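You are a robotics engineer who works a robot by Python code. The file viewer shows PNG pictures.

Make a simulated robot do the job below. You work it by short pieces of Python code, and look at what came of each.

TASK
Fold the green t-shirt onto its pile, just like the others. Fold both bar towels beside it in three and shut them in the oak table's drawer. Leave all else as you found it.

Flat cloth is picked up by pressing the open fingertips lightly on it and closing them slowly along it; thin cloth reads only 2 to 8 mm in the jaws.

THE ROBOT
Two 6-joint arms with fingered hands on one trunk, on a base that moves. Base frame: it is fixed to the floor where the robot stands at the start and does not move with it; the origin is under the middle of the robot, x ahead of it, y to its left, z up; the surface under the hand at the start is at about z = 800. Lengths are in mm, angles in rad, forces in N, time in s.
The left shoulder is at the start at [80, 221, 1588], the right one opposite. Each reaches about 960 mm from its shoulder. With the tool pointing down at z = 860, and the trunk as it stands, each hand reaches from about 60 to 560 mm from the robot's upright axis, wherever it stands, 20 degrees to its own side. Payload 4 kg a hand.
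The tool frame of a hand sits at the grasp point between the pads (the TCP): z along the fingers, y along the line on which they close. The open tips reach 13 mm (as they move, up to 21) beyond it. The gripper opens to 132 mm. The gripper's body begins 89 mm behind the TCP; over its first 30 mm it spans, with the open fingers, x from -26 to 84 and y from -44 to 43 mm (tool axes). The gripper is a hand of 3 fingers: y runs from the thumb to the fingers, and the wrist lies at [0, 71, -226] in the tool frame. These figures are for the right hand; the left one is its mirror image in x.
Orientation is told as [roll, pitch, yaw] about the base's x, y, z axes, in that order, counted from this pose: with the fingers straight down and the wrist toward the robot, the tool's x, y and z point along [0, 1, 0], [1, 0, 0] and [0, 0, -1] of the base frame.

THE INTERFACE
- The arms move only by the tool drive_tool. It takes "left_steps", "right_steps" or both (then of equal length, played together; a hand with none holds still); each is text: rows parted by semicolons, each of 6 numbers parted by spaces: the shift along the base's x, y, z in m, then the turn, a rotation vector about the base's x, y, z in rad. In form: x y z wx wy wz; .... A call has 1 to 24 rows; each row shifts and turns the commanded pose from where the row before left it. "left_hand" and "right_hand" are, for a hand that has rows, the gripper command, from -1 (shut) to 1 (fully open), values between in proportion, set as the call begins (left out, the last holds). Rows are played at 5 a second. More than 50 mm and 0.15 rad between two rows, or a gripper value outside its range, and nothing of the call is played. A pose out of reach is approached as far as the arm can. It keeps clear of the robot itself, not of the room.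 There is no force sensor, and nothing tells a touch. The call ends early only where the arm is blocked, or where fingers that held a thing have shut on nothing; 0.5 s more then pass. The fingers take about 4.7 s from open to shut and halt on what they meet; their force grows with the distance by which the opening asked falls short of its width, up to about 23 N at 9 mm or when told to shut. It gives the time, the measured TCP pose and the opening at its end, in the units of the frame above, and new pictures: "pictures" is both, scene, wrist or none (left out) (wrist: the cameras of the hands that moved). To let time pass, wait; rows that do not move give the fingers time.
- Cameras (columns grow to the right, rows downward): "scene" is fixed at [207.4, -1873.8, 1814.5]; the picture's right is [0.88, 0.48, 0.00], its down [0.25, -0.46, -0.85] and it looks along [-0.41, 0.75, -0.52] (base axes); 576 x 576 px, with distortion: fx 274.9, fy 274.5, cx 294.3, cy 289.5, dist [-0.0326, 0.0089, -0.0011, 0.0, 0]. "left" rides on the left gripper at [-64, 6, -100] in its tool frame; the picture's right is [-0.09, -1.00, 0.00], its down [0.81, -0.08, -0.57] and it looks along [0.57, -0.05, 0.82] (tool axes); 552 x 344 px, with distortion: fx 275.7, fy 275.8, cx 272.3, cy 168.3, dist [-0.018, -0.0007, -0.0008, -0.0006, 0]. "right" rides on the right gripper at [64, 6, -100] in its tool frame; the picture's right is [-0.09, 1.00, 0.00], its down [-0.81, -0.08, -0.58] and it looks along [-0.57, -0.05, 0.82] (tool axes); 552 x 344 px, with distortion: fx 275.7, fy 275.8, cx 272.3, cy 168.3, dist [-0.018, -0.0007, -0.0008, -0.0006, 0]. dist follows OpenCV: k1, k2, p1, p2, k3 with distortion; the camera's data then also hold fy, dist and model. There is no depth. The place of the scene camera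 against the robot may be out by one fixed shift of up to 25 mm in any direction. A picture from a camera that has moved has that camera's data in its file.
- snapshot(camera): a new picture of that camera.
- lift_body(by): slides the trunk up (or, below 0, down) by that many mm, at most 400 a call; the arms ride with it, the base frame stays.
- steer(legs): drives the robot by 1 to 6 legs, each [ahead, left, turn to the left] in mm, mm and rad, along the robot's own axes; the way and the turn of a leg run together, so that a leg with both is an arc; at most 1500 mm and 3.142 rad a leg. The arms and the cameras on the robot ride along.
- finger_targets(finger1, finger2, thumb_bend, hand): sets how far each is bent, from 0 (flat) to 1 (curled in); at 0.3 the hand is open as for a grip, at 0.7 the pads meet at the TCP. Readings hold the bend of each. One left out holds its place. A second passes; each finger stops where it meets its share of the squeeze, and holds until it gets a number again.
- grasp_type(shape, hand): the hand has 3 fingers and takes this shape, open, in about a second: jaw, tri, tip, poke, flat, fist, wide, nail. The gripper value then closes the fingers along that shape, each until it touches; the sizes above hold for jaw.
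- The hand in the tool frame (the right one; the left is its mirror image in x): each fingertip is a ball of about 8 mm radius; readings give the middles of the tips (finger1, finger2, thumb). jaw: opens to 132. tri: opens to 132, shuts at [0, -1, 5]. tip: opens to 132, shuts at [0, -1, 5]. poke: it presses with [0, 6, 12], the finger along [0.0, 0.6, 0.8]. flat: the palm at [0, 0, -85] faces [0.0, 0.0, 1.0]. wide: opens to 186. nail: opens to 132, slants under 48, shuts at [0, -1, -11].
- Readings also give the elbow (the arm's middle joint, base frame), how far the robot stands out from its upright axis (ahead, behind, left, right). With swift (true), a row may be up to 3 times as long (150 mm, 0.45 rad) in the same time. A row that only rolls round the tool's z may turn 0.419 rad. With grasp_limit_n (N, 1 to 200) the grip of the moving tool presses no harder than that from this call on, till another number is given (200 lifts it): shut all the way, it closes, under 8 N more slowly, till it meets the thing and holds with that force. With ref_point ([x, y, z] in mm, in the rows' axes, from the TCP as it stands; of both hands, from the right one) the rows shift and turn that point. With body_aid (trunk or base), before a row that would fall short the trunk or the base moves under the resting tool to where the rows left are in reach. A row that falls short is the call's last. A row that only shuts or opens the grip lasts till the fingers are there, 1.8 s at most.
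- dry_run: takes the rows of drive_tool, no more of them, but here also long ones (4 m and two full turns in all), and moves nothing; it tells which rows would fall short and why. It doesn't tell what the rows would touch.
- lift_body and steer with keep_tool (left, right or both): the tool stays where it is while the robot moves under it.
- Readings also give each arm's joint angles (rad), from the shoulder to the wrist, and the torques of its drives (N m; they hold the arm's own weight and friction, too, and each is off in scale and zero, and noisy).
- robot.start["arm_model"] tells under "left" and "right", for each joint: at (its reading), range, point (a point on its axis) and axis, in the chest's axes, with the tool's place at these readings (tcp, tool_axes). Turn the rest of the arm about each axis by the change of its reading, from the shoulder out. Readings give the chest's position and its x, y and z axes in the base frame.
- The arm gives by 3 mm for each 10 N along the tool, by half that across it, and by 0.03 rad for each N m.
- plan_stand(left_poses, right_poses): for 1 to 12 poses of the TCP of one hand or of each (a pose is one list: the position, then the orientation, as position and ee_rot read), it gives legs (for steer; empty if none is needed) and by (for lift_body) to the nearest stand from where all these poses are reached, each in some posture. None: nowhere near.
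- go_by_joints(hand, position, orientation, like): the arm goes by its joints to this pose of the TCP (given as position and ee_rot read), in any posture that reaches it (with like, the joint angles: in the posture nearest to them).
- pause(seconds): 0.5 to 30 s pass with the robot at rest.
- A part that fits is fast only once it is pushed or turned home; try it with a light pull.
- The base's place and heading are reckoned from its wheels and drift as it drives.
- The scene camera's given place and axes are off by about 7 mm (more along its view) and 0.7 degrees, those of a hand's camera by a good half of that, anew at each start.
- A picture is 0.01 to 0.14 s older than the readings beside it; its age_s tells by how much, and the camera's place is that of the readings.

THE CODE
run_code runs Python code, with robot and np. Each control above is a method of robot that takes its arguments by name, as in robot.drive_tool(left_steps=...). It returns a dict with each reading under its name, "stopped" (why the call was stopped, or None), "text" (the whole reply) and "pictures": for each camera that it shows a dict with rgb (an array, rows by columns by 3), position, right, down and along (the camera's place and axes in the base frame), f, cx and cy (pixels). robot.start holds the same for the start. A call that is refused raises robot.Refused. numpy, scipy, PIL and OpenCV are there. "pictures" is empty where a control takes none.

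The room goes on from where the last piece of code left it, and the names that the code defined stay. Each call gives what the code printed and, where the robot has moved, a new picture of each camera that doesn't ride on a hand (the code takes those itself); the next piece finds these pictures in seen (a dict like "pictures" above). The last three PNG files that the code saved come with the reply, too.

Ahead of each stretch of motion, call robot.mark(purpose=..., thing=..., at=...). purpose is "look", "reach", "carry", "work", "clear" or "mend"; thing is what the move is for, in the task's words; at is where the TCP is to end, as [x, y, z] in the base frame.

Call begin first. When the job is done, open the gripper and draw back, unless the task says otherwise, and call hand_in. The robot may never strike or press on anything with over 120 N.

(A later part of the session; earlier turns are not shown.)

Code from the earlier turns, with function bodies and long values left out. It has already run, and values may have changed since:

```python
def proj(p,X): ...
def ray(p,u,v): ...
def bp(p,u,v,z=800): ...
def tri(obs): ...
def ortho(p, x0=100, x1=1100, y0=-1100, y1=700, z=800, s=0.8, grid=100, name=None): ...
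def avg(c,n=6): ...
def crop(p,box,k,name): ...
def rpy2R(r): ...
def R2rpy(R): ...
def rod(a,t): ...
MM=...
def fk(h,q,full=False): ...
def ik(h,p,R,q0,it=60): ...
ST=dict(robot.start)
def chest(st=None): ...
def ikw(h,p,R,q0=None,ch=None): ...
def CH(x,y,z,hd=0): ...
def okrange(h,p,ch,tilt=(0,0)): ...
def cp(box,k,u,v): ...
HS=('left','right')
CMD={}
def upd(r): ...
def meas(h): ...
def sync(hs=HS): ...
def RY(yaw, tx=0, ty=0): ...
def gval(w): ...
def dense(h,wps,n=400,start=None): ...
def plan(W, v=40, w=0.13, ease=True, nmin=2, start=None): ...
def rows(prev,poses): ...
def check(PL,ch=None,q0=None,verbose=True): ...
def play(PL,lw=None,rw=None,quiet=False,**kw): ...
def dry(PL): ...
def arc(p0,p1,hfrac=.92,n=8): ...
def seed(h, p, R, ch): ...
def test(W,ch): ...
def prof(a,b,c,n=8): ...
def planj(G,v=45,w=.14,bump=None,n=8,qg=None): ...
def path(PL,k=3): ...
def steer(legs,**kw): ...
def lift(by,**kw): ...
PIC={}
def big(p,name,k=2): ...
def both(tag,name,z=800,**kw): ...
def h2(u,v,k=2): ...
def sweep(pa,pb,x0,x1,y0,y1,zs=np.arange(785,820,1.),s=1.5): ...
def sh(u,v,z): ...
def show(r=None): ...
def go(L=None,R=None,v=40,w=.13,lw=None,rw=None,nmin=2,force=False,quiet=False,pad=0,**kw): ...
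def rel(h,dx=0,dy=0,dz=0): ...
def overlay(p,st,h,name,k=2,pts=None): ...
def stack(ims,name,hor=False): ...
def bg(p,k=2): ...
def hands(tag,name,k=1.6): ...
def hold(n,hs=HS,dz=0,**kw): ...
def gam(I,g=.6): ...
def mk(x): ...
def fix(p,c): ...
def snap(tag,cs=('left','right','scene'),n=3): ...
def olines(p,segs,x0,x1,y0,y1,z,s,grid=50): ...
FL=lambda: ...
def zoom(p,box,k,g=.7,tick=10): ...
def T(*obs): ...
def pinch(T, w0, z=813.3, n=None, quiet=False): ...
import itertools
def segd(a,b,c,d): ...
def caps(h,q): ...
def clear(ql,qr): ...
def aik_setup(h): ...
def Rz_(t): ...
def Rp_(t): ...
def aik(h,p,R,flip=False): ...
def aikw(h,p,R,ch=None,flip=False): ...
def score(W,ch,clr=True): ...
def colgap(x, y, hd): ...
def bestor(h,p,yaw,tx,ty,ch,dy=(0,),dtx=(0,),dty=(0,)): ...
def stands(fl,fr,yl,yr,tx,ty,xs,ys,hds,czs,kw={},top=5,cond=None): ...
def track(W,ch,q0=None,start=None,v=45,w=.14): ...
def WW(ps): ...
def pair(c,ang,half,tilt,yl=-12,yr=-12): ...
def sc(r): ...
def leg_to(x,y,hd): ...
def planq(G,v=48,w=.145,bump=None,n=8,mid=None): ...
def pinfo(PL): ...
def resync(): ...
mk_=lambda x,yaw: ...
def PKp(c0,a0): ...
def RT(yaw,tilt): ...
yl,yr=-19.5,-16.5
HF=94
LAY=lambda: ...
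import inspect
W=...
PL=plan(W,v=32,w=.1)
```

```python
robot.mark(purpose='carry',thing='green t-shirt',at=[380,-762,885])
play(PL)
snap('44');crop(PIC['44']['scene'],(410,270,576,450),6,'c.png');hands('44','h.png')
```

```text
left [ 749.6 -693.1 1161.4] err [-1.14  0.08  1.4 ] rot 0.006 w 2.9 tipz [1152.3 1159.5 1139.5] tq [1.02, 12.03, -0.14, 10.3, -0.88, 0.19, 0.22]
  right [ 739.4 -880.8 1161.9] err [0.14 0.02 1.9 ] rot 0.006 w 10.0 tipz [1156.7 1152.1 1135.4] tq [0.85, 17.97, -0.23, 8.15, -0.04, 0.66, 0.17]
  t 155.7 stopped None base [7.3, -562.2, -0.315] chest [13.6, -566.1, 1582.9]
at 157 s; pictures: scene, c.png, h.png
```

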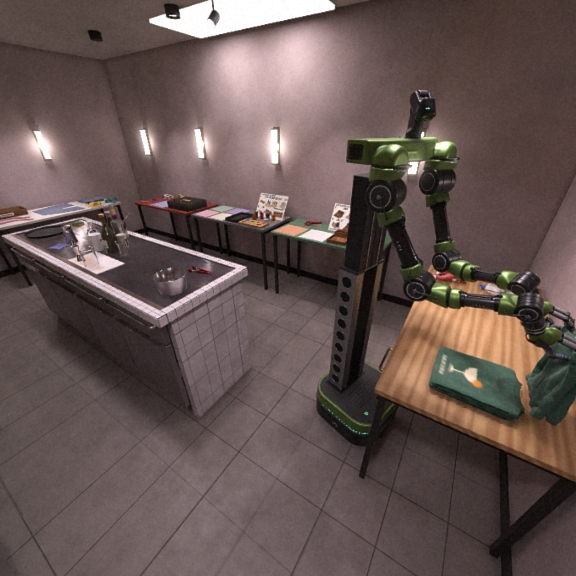

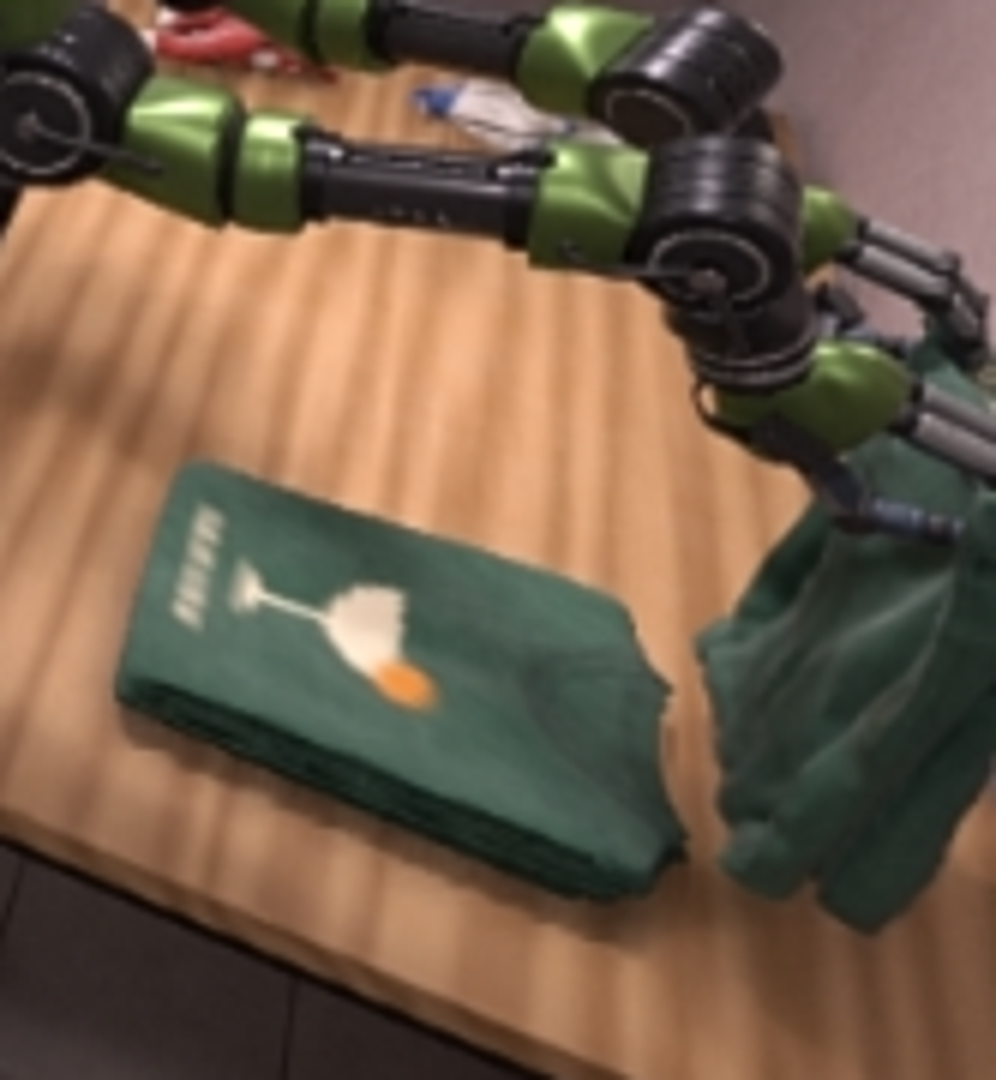

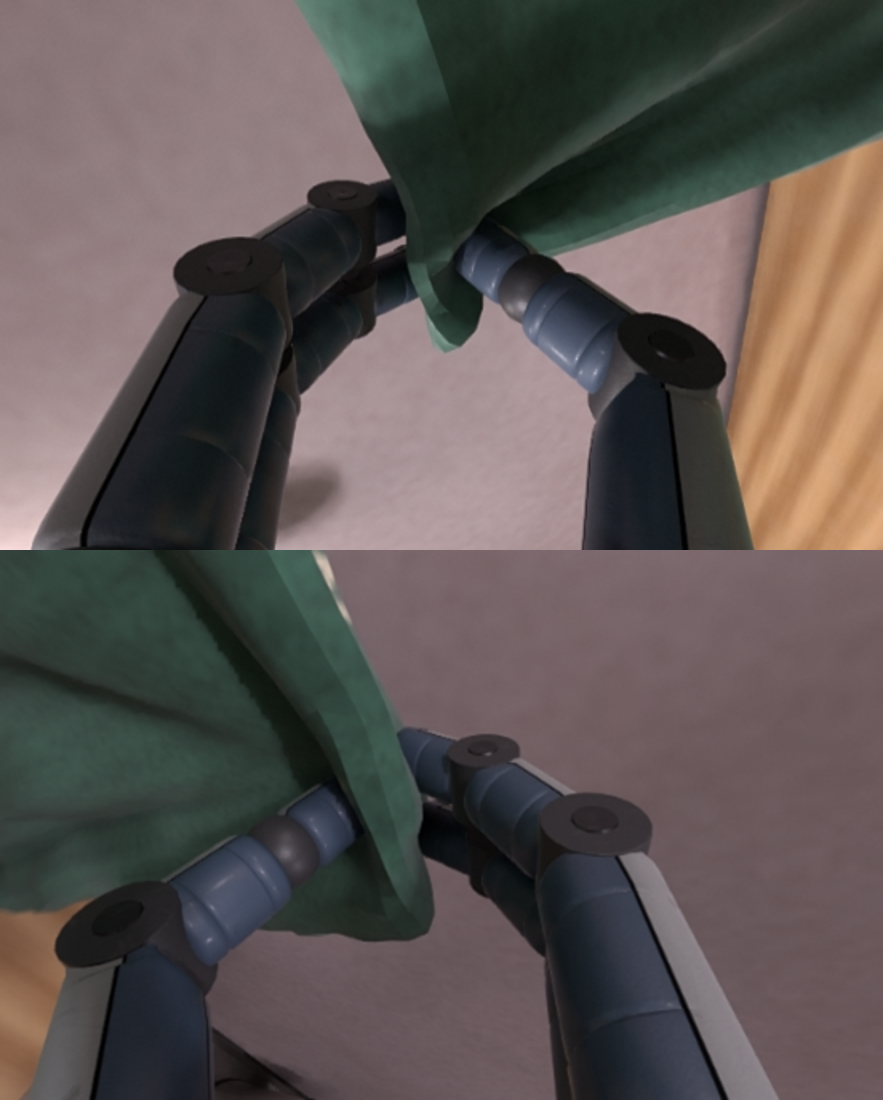

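```python
W=WW([pair((650,-782,1135),-3.5,HF,67,yl,yr),pair((560,-775,1070),-3.5,HF,63,yl,yr),pair((470,-768,980),-3.5,HF,59,yl,yr),pair((425,-765,925),-3.5,HF,57,yl,yr)])
PL=plan(W,v=26,w=.1);ok,_=check(PL);pinfo(PL)
if ok:
    play(PL)
    snap('45');crop(PIC['45']['scene'],(410,270,576,450),6,'c.png');hands('45','h.png')
```

```text
left rows 18 worst 0.0mm 0.000rad @2 maxstep 0.06 margin 0.37 (5, 6) q [-0.87 -0.1   0.    1.48 -0.39 -1.46  0.96]
  right rows 18 worst 0.0mm 0.000rad @2 maxstep 0.08 margin 0.60 (5, 5) q [-0.04 -0.28  0.    1.64  0.28 -1.11 -0.12]
clear 36 lowest body {'left': 926, 'right': 926} tcp zmin {'left': 925, 'right': 925} xmax {'left': 742, 'right': 730}
  left [ 429.8 -670.2  926. ] err [-0.94  0.98  1.  ] rot 0.004 w 3.1 tipz [915.6 922.1 905.1] tq [0.66, 5.31, -0.44, 7.92, -0.67, -0.43, 0.12]
  right [ 419.4 -858.3  926.4] err [0.14 0.52 1.4 ] rot 0.005 w 10.2 tipz [919.8 915.6 901.6] tq [0.69, 4.4, -0.17, 6.6, 0.08, 0.4, 0.12]
  t 161.7 stopped None base [7.3, -562.2, -0.315] chest [10.5, -565.3, 1582.9]
at 164 s; pictures: scene, c.png, h.png
```

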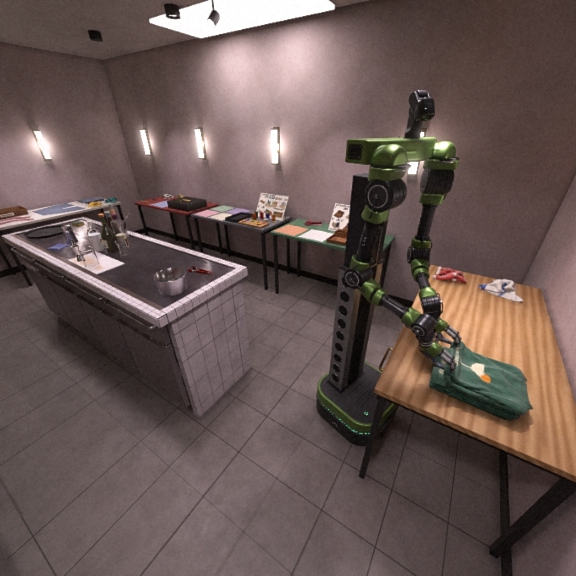

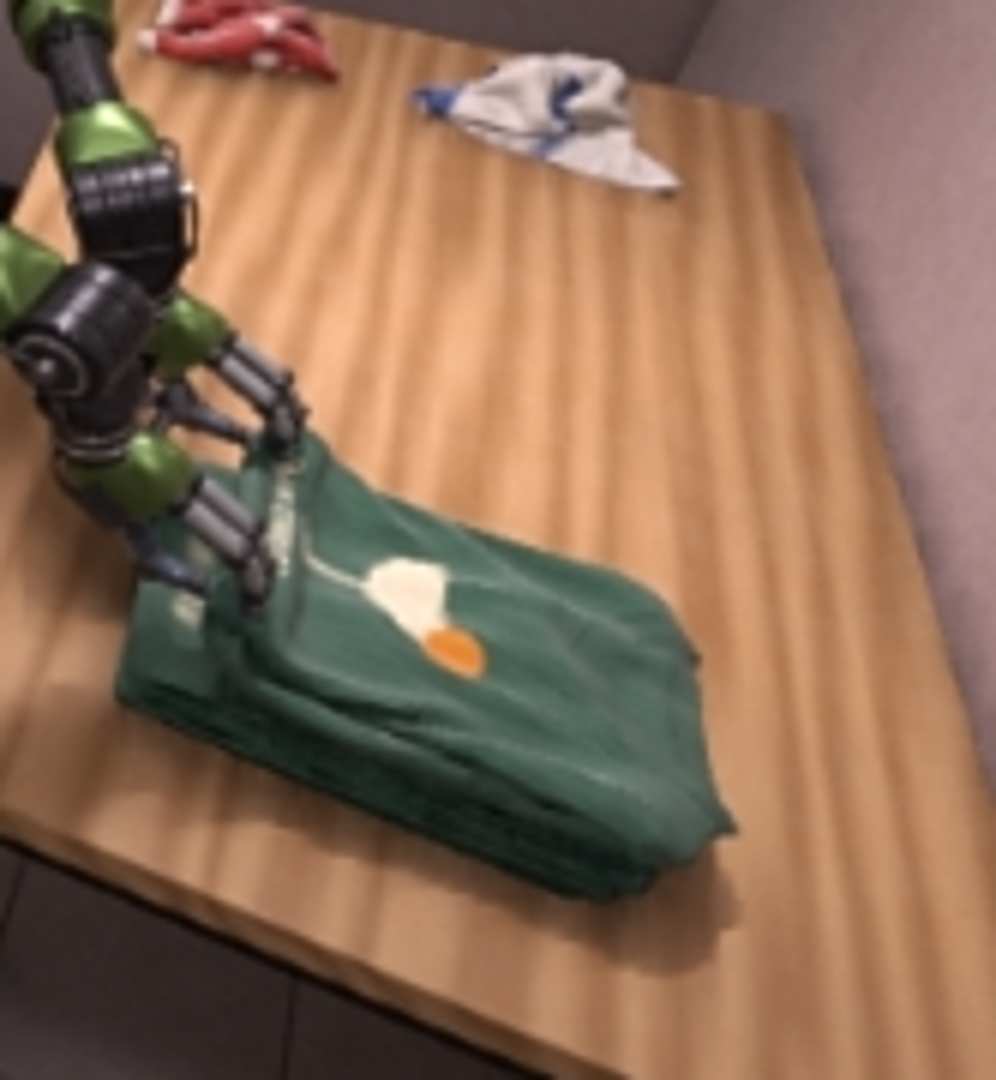

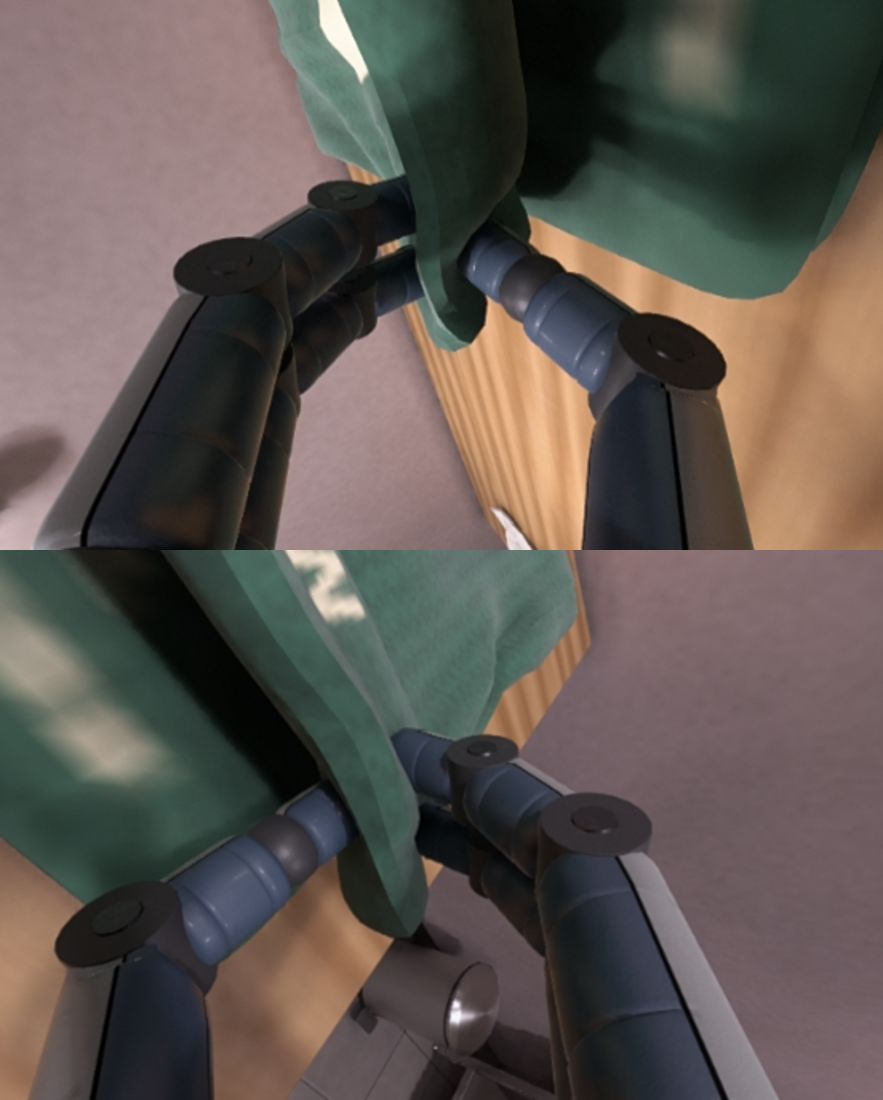

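```python
P=PIC['45']
ims=[ortho(P[c],300,800,-980,-560,853,1.6,50) for c in ('left','right')]+[ortho(P['scene'],300,800,-980,-560,868,1.6,50),ortho(PIC['44']['scene'],300,800,-980,-560,853,1.6,50)]
stack(ims[:2],'a.png',True);stack(ims[2:],'b.png',True)
for k in ST:
    if 'tip' in k or 'bend' in k: print(k,ST[k])
```

```text
left_bend [0.71, 0.71, 0.65]
left_fingertips [[-12.0, 5.3, 6.1], [12.4, 4.0, 4.7], [0.5, -15.0, 2.1]]
right_bend [0.73, 0.72, 0.61]
right_fingertips [[12.3, 1.2, 4.6], [-12.1, 3.2, 4.5], [0.4, -20.0, 1.6]]
at 164 s; pictures: a.png, b.png
```

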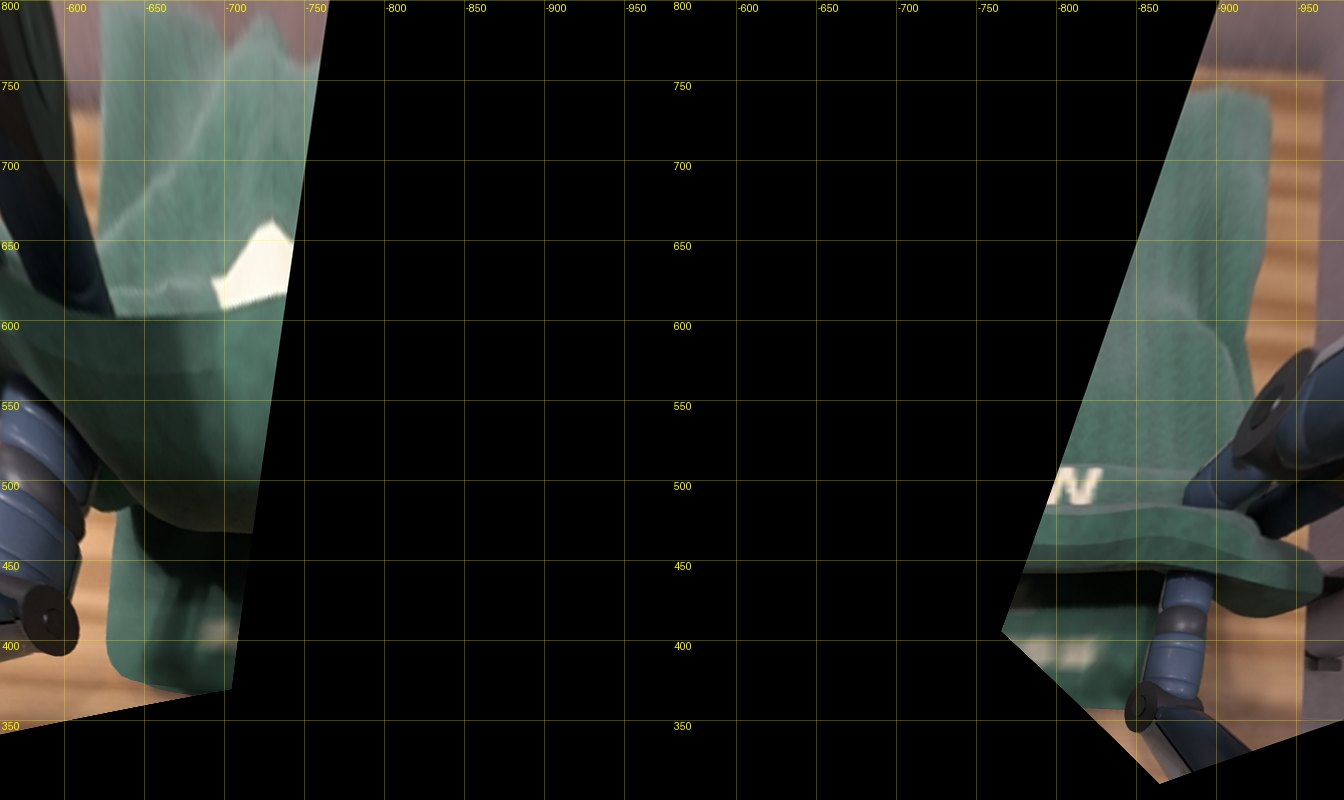

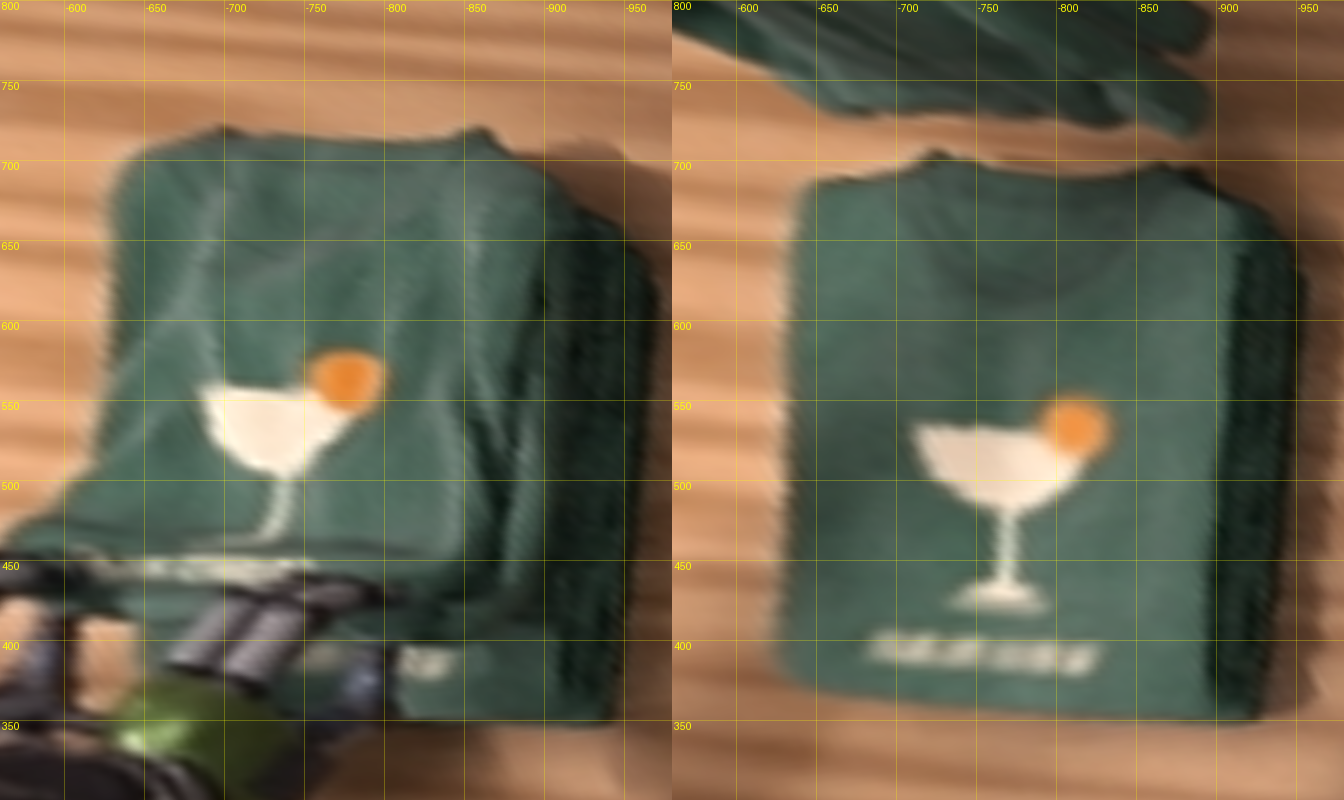

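```python
W=WW([pair((405,-766,905),-3.8,HF,56,yl,yr),pair((384,-766,891),-4,HF,55,yl,yr)])
PL=plan(W,v=14,w=.1);ok,_=check(PL);pinfo(PL)
if ok:
    play(PL)
    snap('46');P=PIC['46'];crop(P['scene'],(410,270,576,450),6,'c.png');hands('46','h.png')
    stack([ortho(P['scene'],300,800,-980,-560,872,1.6,50),ortho(PIC['44']['scene'],300,800,-980,-560,853,1.6,50)],'b.png',True)
```

```text
left rows 5 worst 0.0mm 0.000rad @1 maxstep 0.03 margin 0.56 (5, 0) q [-0.97 -0.09  0.    1.38 -0.35 -1.41  1.06]
  right rows 5 worst 0.1mm 0.000rad @4 maxstep 0.03 margin 0.82 (1, 4) q [ 0.   -0.33  0.    1.59  0.29 -1.05 -0.17]
clear 36 lowest body {'left': 895, 'right': 895} tcp zmin {'left': 891, 'right': 891} xmax {'left': 427, 'right': 415}
  left [ 389.4 -671.8  892.4] err [-1.16  0.43  1.4 ] rot 0.004 w 3.1 tipz [881.7 888.2 870.3] tq [0.26, 5.11, 0.05, 8.21, -0.23, -0.63, 0.09]
  right [ 377.8 -859.4  892.7] err [0.36 0.37 1.7 ] rot 0.006 w 10.2 tipz [885.9 881.8 868.1] tq [0.43, 1.95, -0.16, 6.52, 0.06, 0.27, 0.17]
  t 167.8 stopped None base [7.3, -562.2, -0.315] chest [10.1, -565.2, 1582.9]
at 170 s; pictures: scene, c.png, h.png, b.png
```

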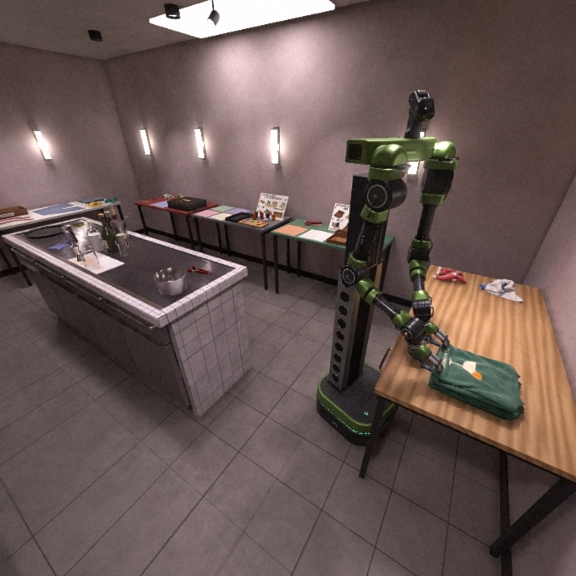

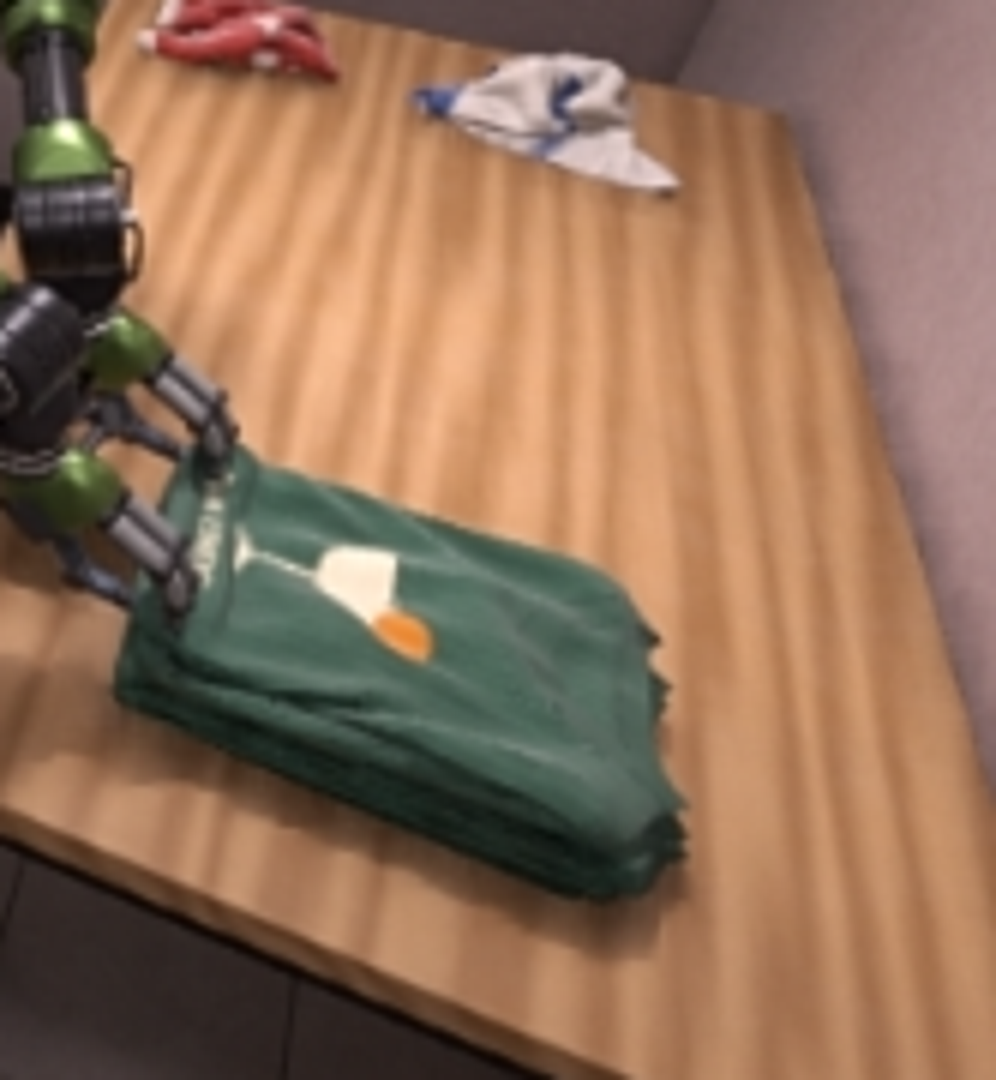

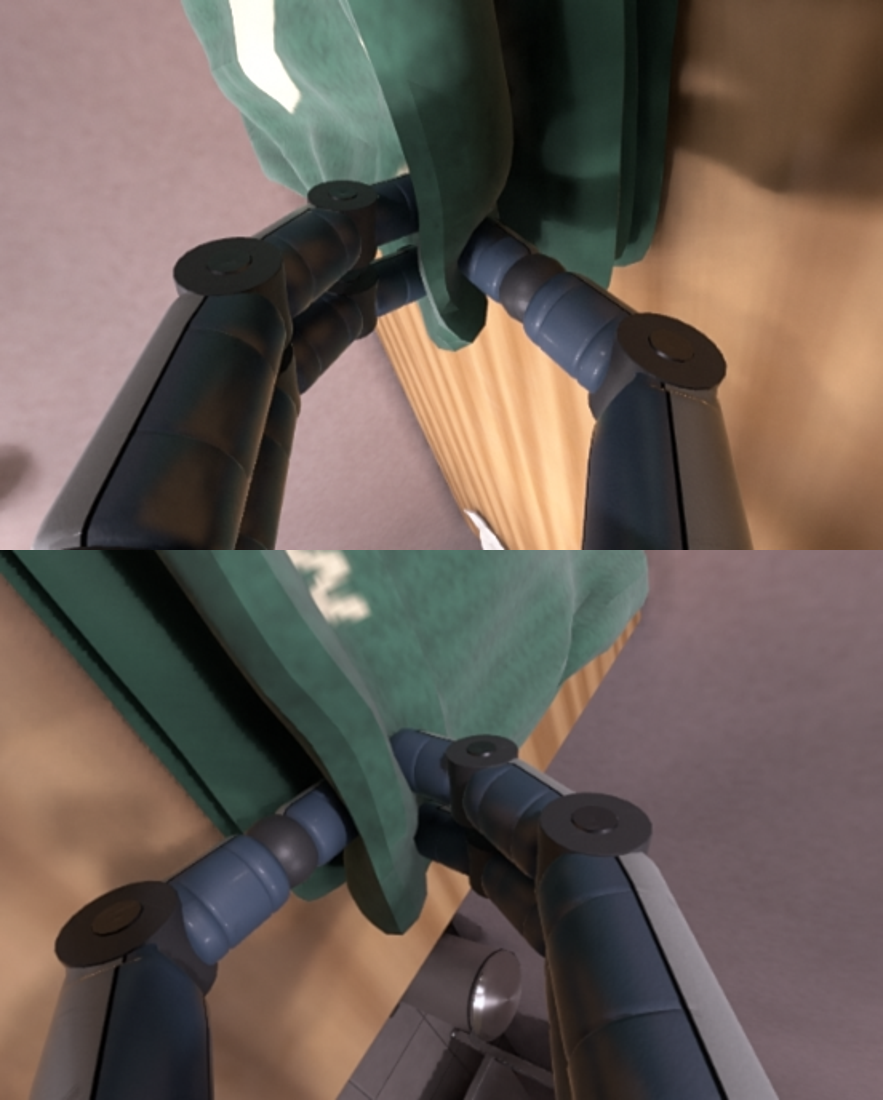

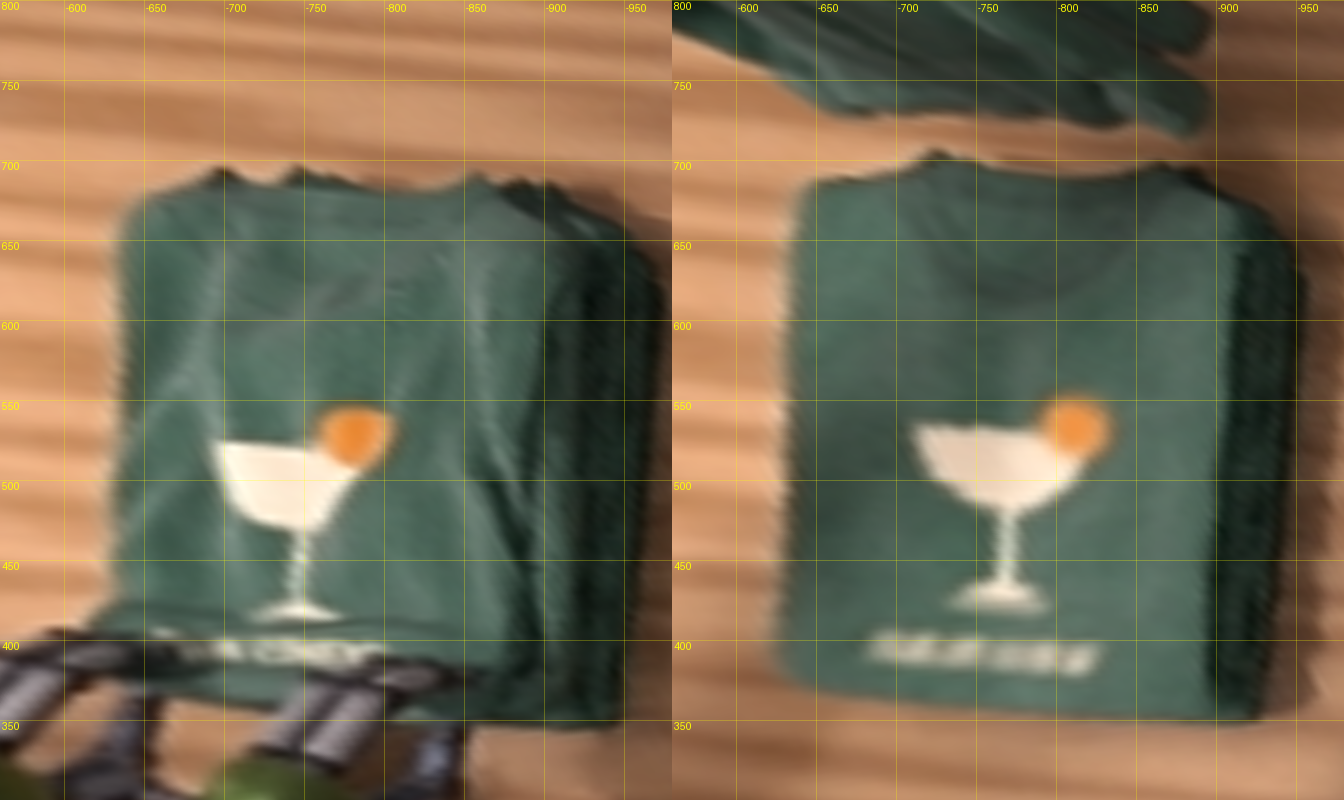

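```python
robot.mark(purpose='clear',thing='green t-shirt',at=[315,-762,905])
PL={}
for h in HS:
    p,R=CMD[h]
    PL[h]=[(p+np.array(d,float),R) for d in [(0,0,0),(0,0,1),(0,0,2),(-1,0,3),(-5,0,4),(-15,1,4),(-30,2,4),(-48,3,6),(-62,4,12),(-69,4,20)]]
ok,_=check(PL);pinfo(PL)
if ok:
    play(PL,lw=34,rw=34)
    snap('47');P=PIC['47'];crop(P['scene'],(410,270,576,450),6,'c.png');hands('47','h.png')
    stack([ortho(P['scene'],300,800,-980,-560,872,1.6,50),ortho(PIC['44']['scene'],300,800,-980,-560,853,1.6,50)],'b.png',True)
```

```text
left rows 10 worst 0.0mm 0.000rad @0 maxstep 0.06 margin 0.47 (5, 9) q [-1.18 -0.16  0.    1.51 -0.31 -1.54  1.24]
  right rows 10 worst 0.0mm 0.000rad @0 maxstep 0.04 margin 0.64 (1, 9) q [ 0.12 -0.51  0.    1.77  0.31 -1.08 -0.29]
clear 35 lowest body {'left': 895, 'right': 895} tcp zmin {'left': 891, 'right': 891} xmax {'left': 391, 'right': 377}
  left [ 320.4 -667.7  911.2] err [-1.16  0.53  0.2 ] rot 0.004 w 36.2 tipz [915.9 923.2 880.7] tq [0.87, 4.24, -0.69, 8.92, -0.57, -0.55, 0.04]
  right [ 308.2 -855.9  912.1] err [-0.24 -0.13  1.1 ] rot 0.005 w 33.7 tipz [922.5 918.3 881.8] tq [0.73, -0.31, 0.04, 6.38, 0.27, 0.27, 0.05]
  t 173.8 stopped None base [7.3, -562.2, -0.315] chest [9.5, -565.0, 1582.9]
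at 174 s; pictures: scene, c.png, h.png, b.png
```

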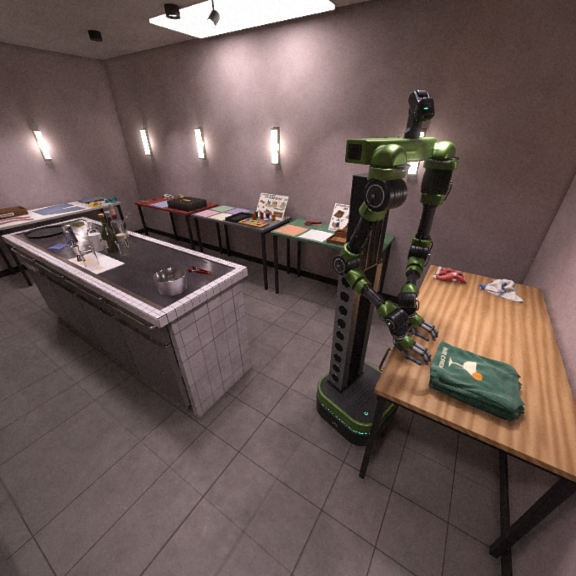

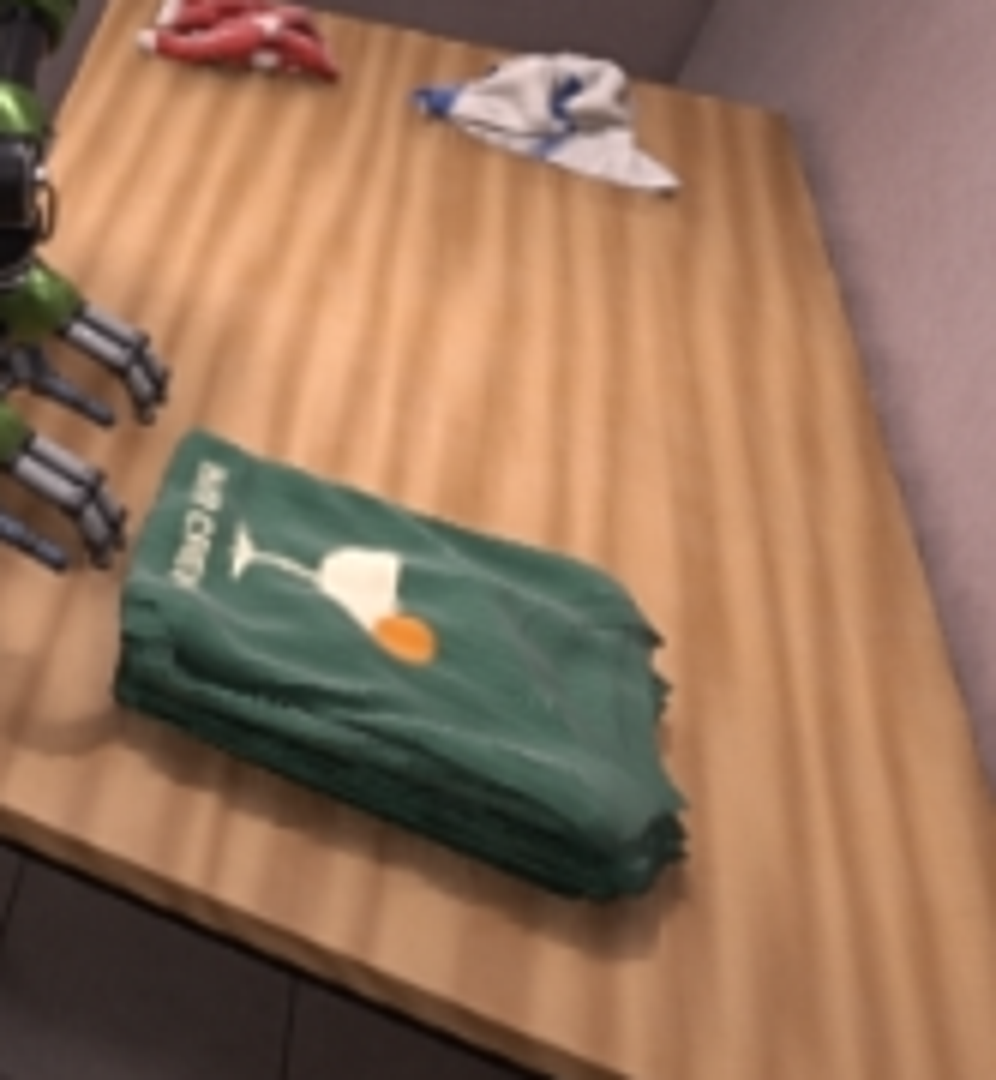

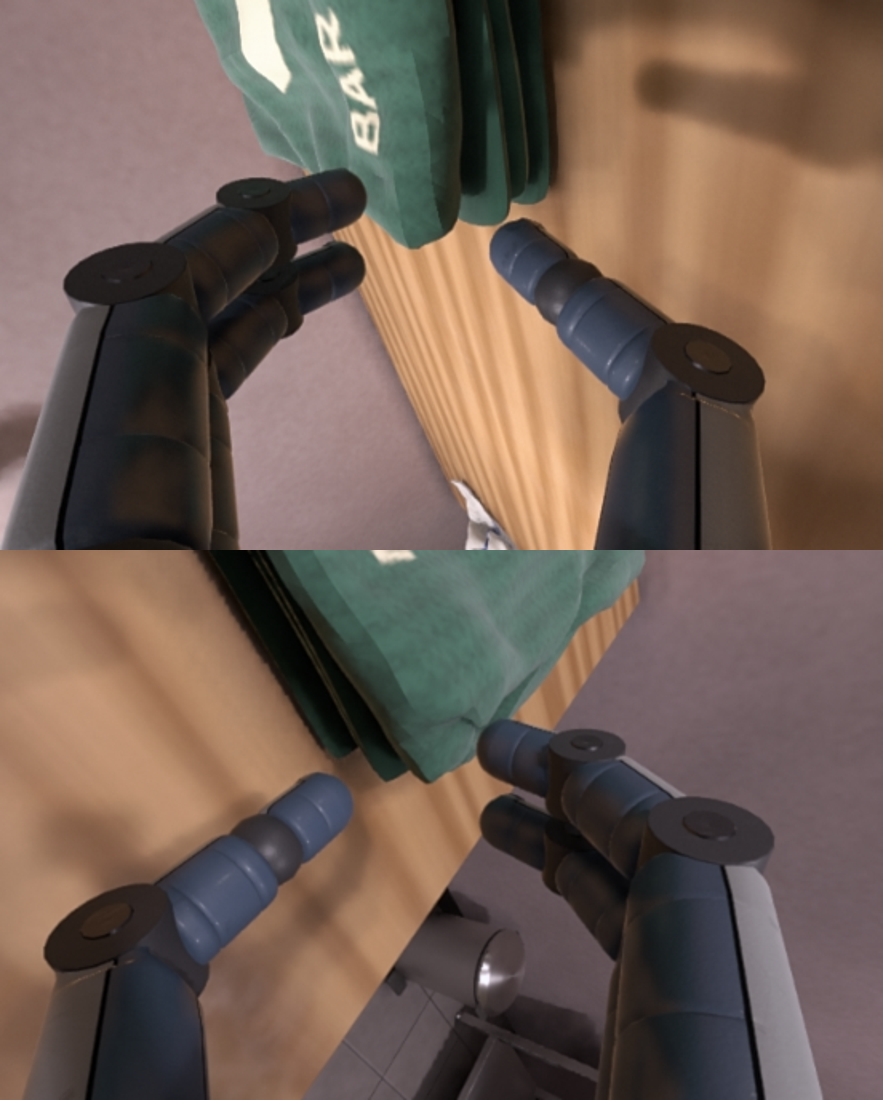

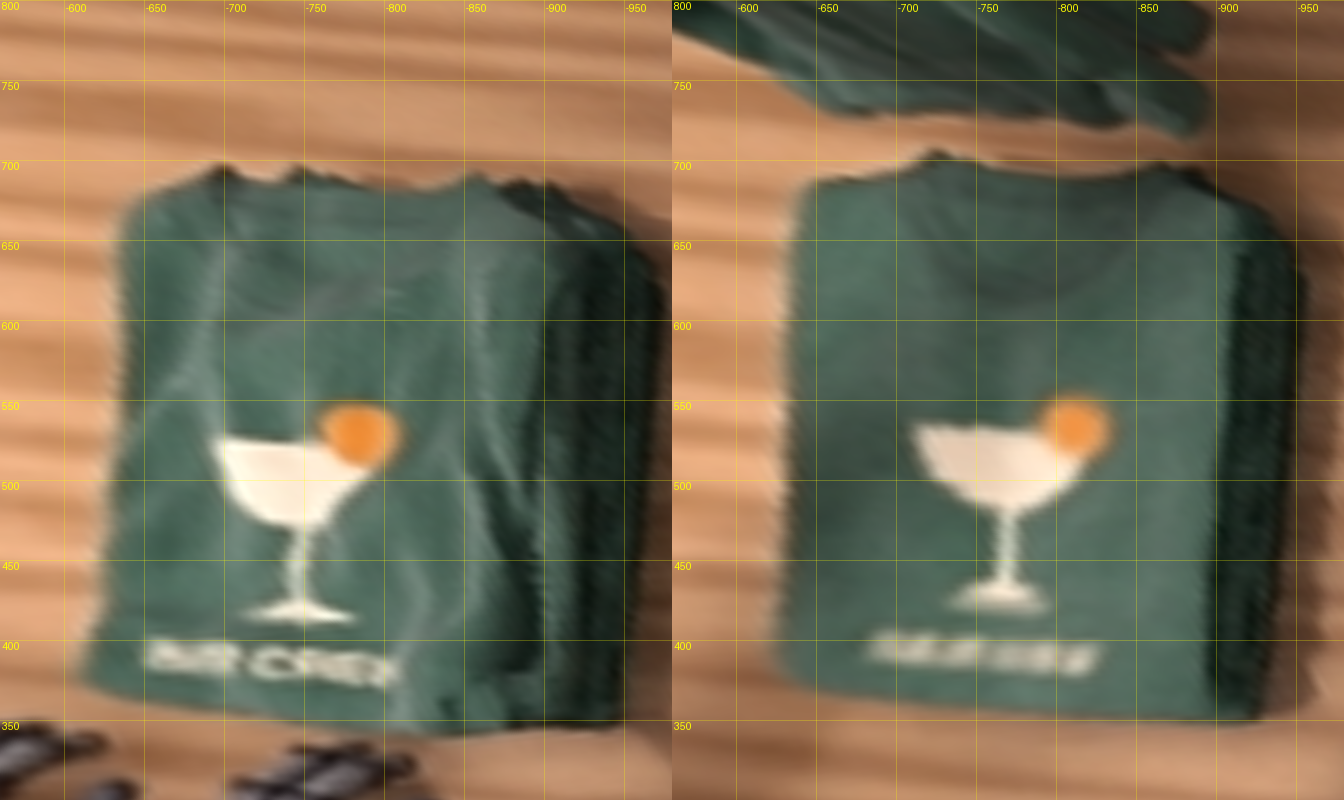

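```python
print(list(PIC.keys()))
for t in PIC:
    st=PIC[t].get('st')
    if st: print(t,[c for c in PIC[t] if c!='st'],np.round(st['base'],2) if 'base' in st else [k for k in st][:0],end=' | ')
print([k for k in ST])
ts=[t for t in PIC if 'scene' in PIC[t]]
stack([zoom(PIC[t]['scene'],(355,310,425,430),8) for t in (ts[0],'43')],'c.png',True)
```

```text
['0', '1', '2', '3', '4', '5', '6', '7', '8', '9', '10', '11', '12', '13', '14', '15', '16', '17', '18', '19', '20', '21', '22', '23', '24', '25', '26', '27', '28', '29', '30', '31', '32', '33', '34', '35', '36', '37', '38', '39', '40', '41', '42', '43', '44', '45', '46', '47']
0 ['scene', 'left', 'right'] [] | 1 ['left', 'right', 'scene'] [] | 2 ['left', 'right', 'scene'] [] | 3 ['left', 'right', 'scene'] [] | 4 ['left', 'right'] [] | 5 ['left', 'right'] [] | 6 ['left', 'right', 'scene'] [] | 7 ['left', 'right', 'scene'] [] | 8 ['left', 'right', 'scene'] [] | 9 ['left', 'right', 'scene'] [] | 10 ['left', 'right', 'scene'] [] | 11 ['left', 'right', 'scene'] [] | 12 ['left', 'right', 'scene'] [] | 13 ['left'] [] | 14 ['left'] [] | 15 ['left', 'right', 'scene'] [] | 16 ['left', 'right', 'scene'] [] | 17 ['left', 'right', 'scene'] [] | 18 ['left', 'right', 'scene'] [] | 19 ['left', 'right', 'scene'] [] | 20 ['left', 'right', 'scene'] [] | 21 ['left', 'right'] [] | 22 ['left', 'right'] [] | 23 ['left', 'right', 'scene'] [] | 24 ['left', 'right', 'scene'] [] | 25 ['left', 'right', 'scene'] [] | 26 ['left'] [] | 27 ['left', 'right', 'scene'] [] | 28 ['left', 'right', 'scene'] [] | 29 ['left', 'right', 'scene'] [] | 30 ['left', 'right'] [] | 31 ['left', 'right'] [] | 32 ['left', 'right', 'scene'] [] | 33 ['left', 'right', 'scene'] [] | 34 ['left', 'right', 'scene'] [] | 35 ['left', 'right', 'scene'] [] | 36 ['left', 'right',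 'scene'] [] | 37 ['left', 'right', 'scene'] [] | 38 ['left', 'right', 'scene'] [] | 39 ['left', 'right'] [] | 40 ['left', 'right', 'scene'] [] | 41 ['left', 'right', 'scene'] [] | 42 ['left', 'right', 'scene'] [] | 43 ['left', 'right', 'scene'] [] | 44 ['left', 'right', 'scene'] [] | 45 ['left', 'right', 'scene'] [] | 46 ['left', 'right', 'scene'] [] | 47 ['left', 'right', 'scene'] [] | ['stopped', 'text', 't', 'left_position', 'left_ee_rot', 'left_gripper_width', 'left_shape', 'left_bend', 'left_fingertips', 'left_joint angles', 'left_joint torques', 'left_elbow', 'right_position', 'right_ee_rot', 'right_gripper_width', 'right_shape', 'right_bend', 'right_fingertips', 'right_joint angles', 'right_joint torques', 'right_elbow', 'trunk travel left (down, up)', 'robot x, y, heading', 'stands out', 'chest position', 'chest axes', 'pictures', 'arm_model', "left joints allow a turn about the tool's z of", "right joints allow a turn about the tool's z of"]
at 174 s; pictures: c.png
```

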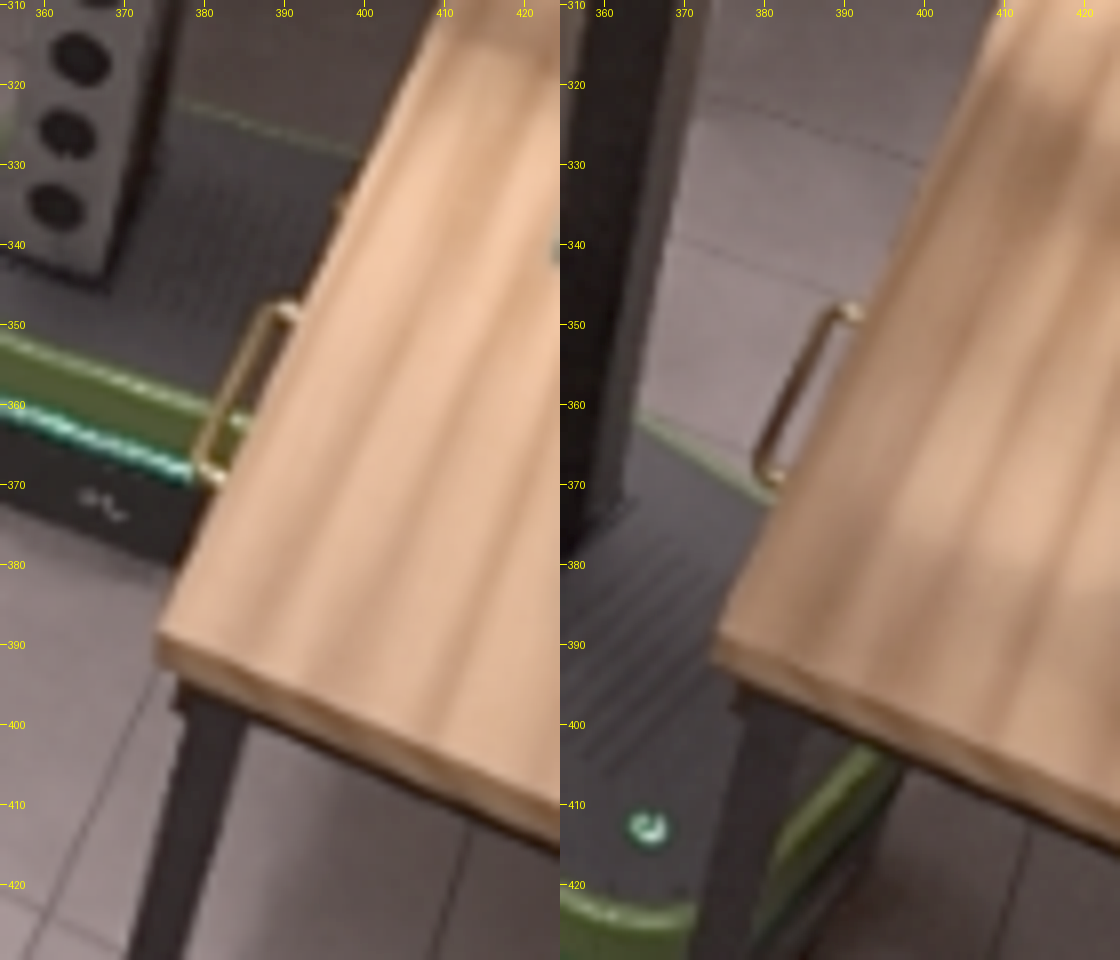

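```python
p=PIC['0']['scene']
for z in (680,700,720,740,760):
    print(z,[bp(p,u,v,z).round()[:2].tolist() for u,v in [(388.7,348.5),(379.5,368),(396.5,335),(376,397.5)]])
print([bp(p,u,v,800).round() for u,v in [(374.2,388.7),(408.5,310)]])
print(ST['stands out'],ST['trunk travel left (down, up)'])
print(MM['right']['rg'],MM['left']['rg'])
```

```text
680 [[132.0, -571.0], [123.0, -749.0], [148.0, -425.0], [155.0, -946.0]]
700 [[134.0, -595.0], [124.0, -769.0], [150.0, -451.0], [156.0, -962.0]]
720 [[136.0, -618.0], [126.0, -789.0], [151.0, -477.0], [157.0, -979.0]]
740 [[137.0, -642.0], [128.0, -810.0], [152.0, -503.0], [159.0, -996.0]]
760 [[139.0, -665.0], [130.0, -830.0], [153.0, -529.0], [160.0, -1013.0]]
[array([  143., -1004.,   800.]), array([ 174., -296.,  800.])]
[410.0, 290.0, 320.0, 300.0] [-835.0, 5.0]
[[-1.87  1.87]
 [-1.15  2.16]
 [ 0.    0.  ]
 [ 0.03  2.57]
 [-2.86  2.86]
 [-2.01  2.01]
 [-3.    3.  ]] [[-1.87  1.87]
 [-1.15  2.16]
 [ 0.    0.  ]
 [ 0.03  2.57]
 [-2.86  2.86]
 [-2.01  2.01]
 [-3.    3.  ]]
at 174 s; pictures: none, as the robot has not moved
```

```python
p=PIC['47']['scene']
print('island floor',[bp(p,u,v,0).round() for u,v in [(199,417),(251,367)]],'top',[bp(p,u,v,900).round() for u,v in [(247,268),(160,318)]])
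out=[]
for bx,by,cz,tl,yw in itertools.product((-350,-420,-480),(-430,-500,-580),(1250,1350,1450),(55,70,85),(0,)):
    ch=CH(bx,by,cz,0);R=Rz_(np.radians(-2.7))@RY(yw,tl)
    W={'right':[((130,-692,710),R),((-190,-677,710),R)]}
    r=track(W,ch)
    out.append((r[0],r[1],bx,by,cz,tl,r[3]))
out.sort(reverse=True)
for o in out[:14]: print(o)
```

```text
island floor [array([ -958., -1160.,     0.]), array([-917., -587.,    0.])] top [array([-950., -472.,  900.]), array([ -995., -1192.,   900.])]
(0.37, 0.24, -480, -580, 1450, 55, ('right', 7, [-1.1, -0.47, 0.0, 1.52, -0.29, -0.96, 1.3]))
(0.37, 0.23, -480, -580, 1350, 55, ('right', 7, [-1.1, -0.59, 0.0, 1.91, -0.25, -1.22, 1.22]))
(0.33, 0.23, -480, -580, 1250, 55, ('right', 7, [-1.1, -0.66, 0.0, 2.24, -0.24, -1.48, 1.15]))
(0.31, 0.28, -480, -580, 1450, 70, ('right', 7, [-1.4, -0.42, 0.0, 1.33, -0.65, -0.95, 1.84]))
(0.31, 0.28, -480, -580, 1350, 70, ('right', 7, [-1.4, -0.58, 0.0, 1.77, -0.56, -1.18, 1.66]))
(0.31, 0.28, -480, -580, 1250, 70, ('right', 7, [-1.4, -0.67, 0.0, 2.12, -0.52, -1.4, 1.52]))
(0.29, 0.3, -420, -580, 1450, 55, ('right', 7, [-1.52, -0.5, 0.0, 1.54, -0.3, -1.05, 1.72]))
(0.29, 0.3, -420, -580, 1350, 55, ('right', 7, [-1.52, -0.63, 0.0, 1.93, -0.27, -1.31, 1.64]))
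(0.29, 0.3, -420, -580, 1250, 55, ('right', 7, [-1.52, -0.7, 0.0, 2.26, -0.26, -1.55, 1.57]))
(0.24, 0.3, -480, -580, 1350, 85, ('right', 7, [-1.63, -0.5, 0.0, 1.55, -0.82, -1.28, 2.02]))
(0.24, 0.3, -480, -580, 1250, 85, ('right', 7, [-1.63, -0.63, 0.0, 1.94, -0.78, -1.46, 1.83]))
(0.06, 0.27, -480, -500, 1450, 55, ('right', 7, [-0.63, -0.6, 0.0, 1.58, -0.23, -0.79, 0.83]))
(0.06, 0.25, -480, -500, 1350, 55, ('right', 7, [-0.63, -0.75, 0.0, 1.97, -0.19, -1.02, 0.76]))
(0.06, 0.24, -480, -500, 1250, 55, ('right', 7, [-0.63, -0.84, 0.0, 2.3, -0.17, -1.26, 0.72]))
at 174 s; pictures: none, as the robot has not moved
```

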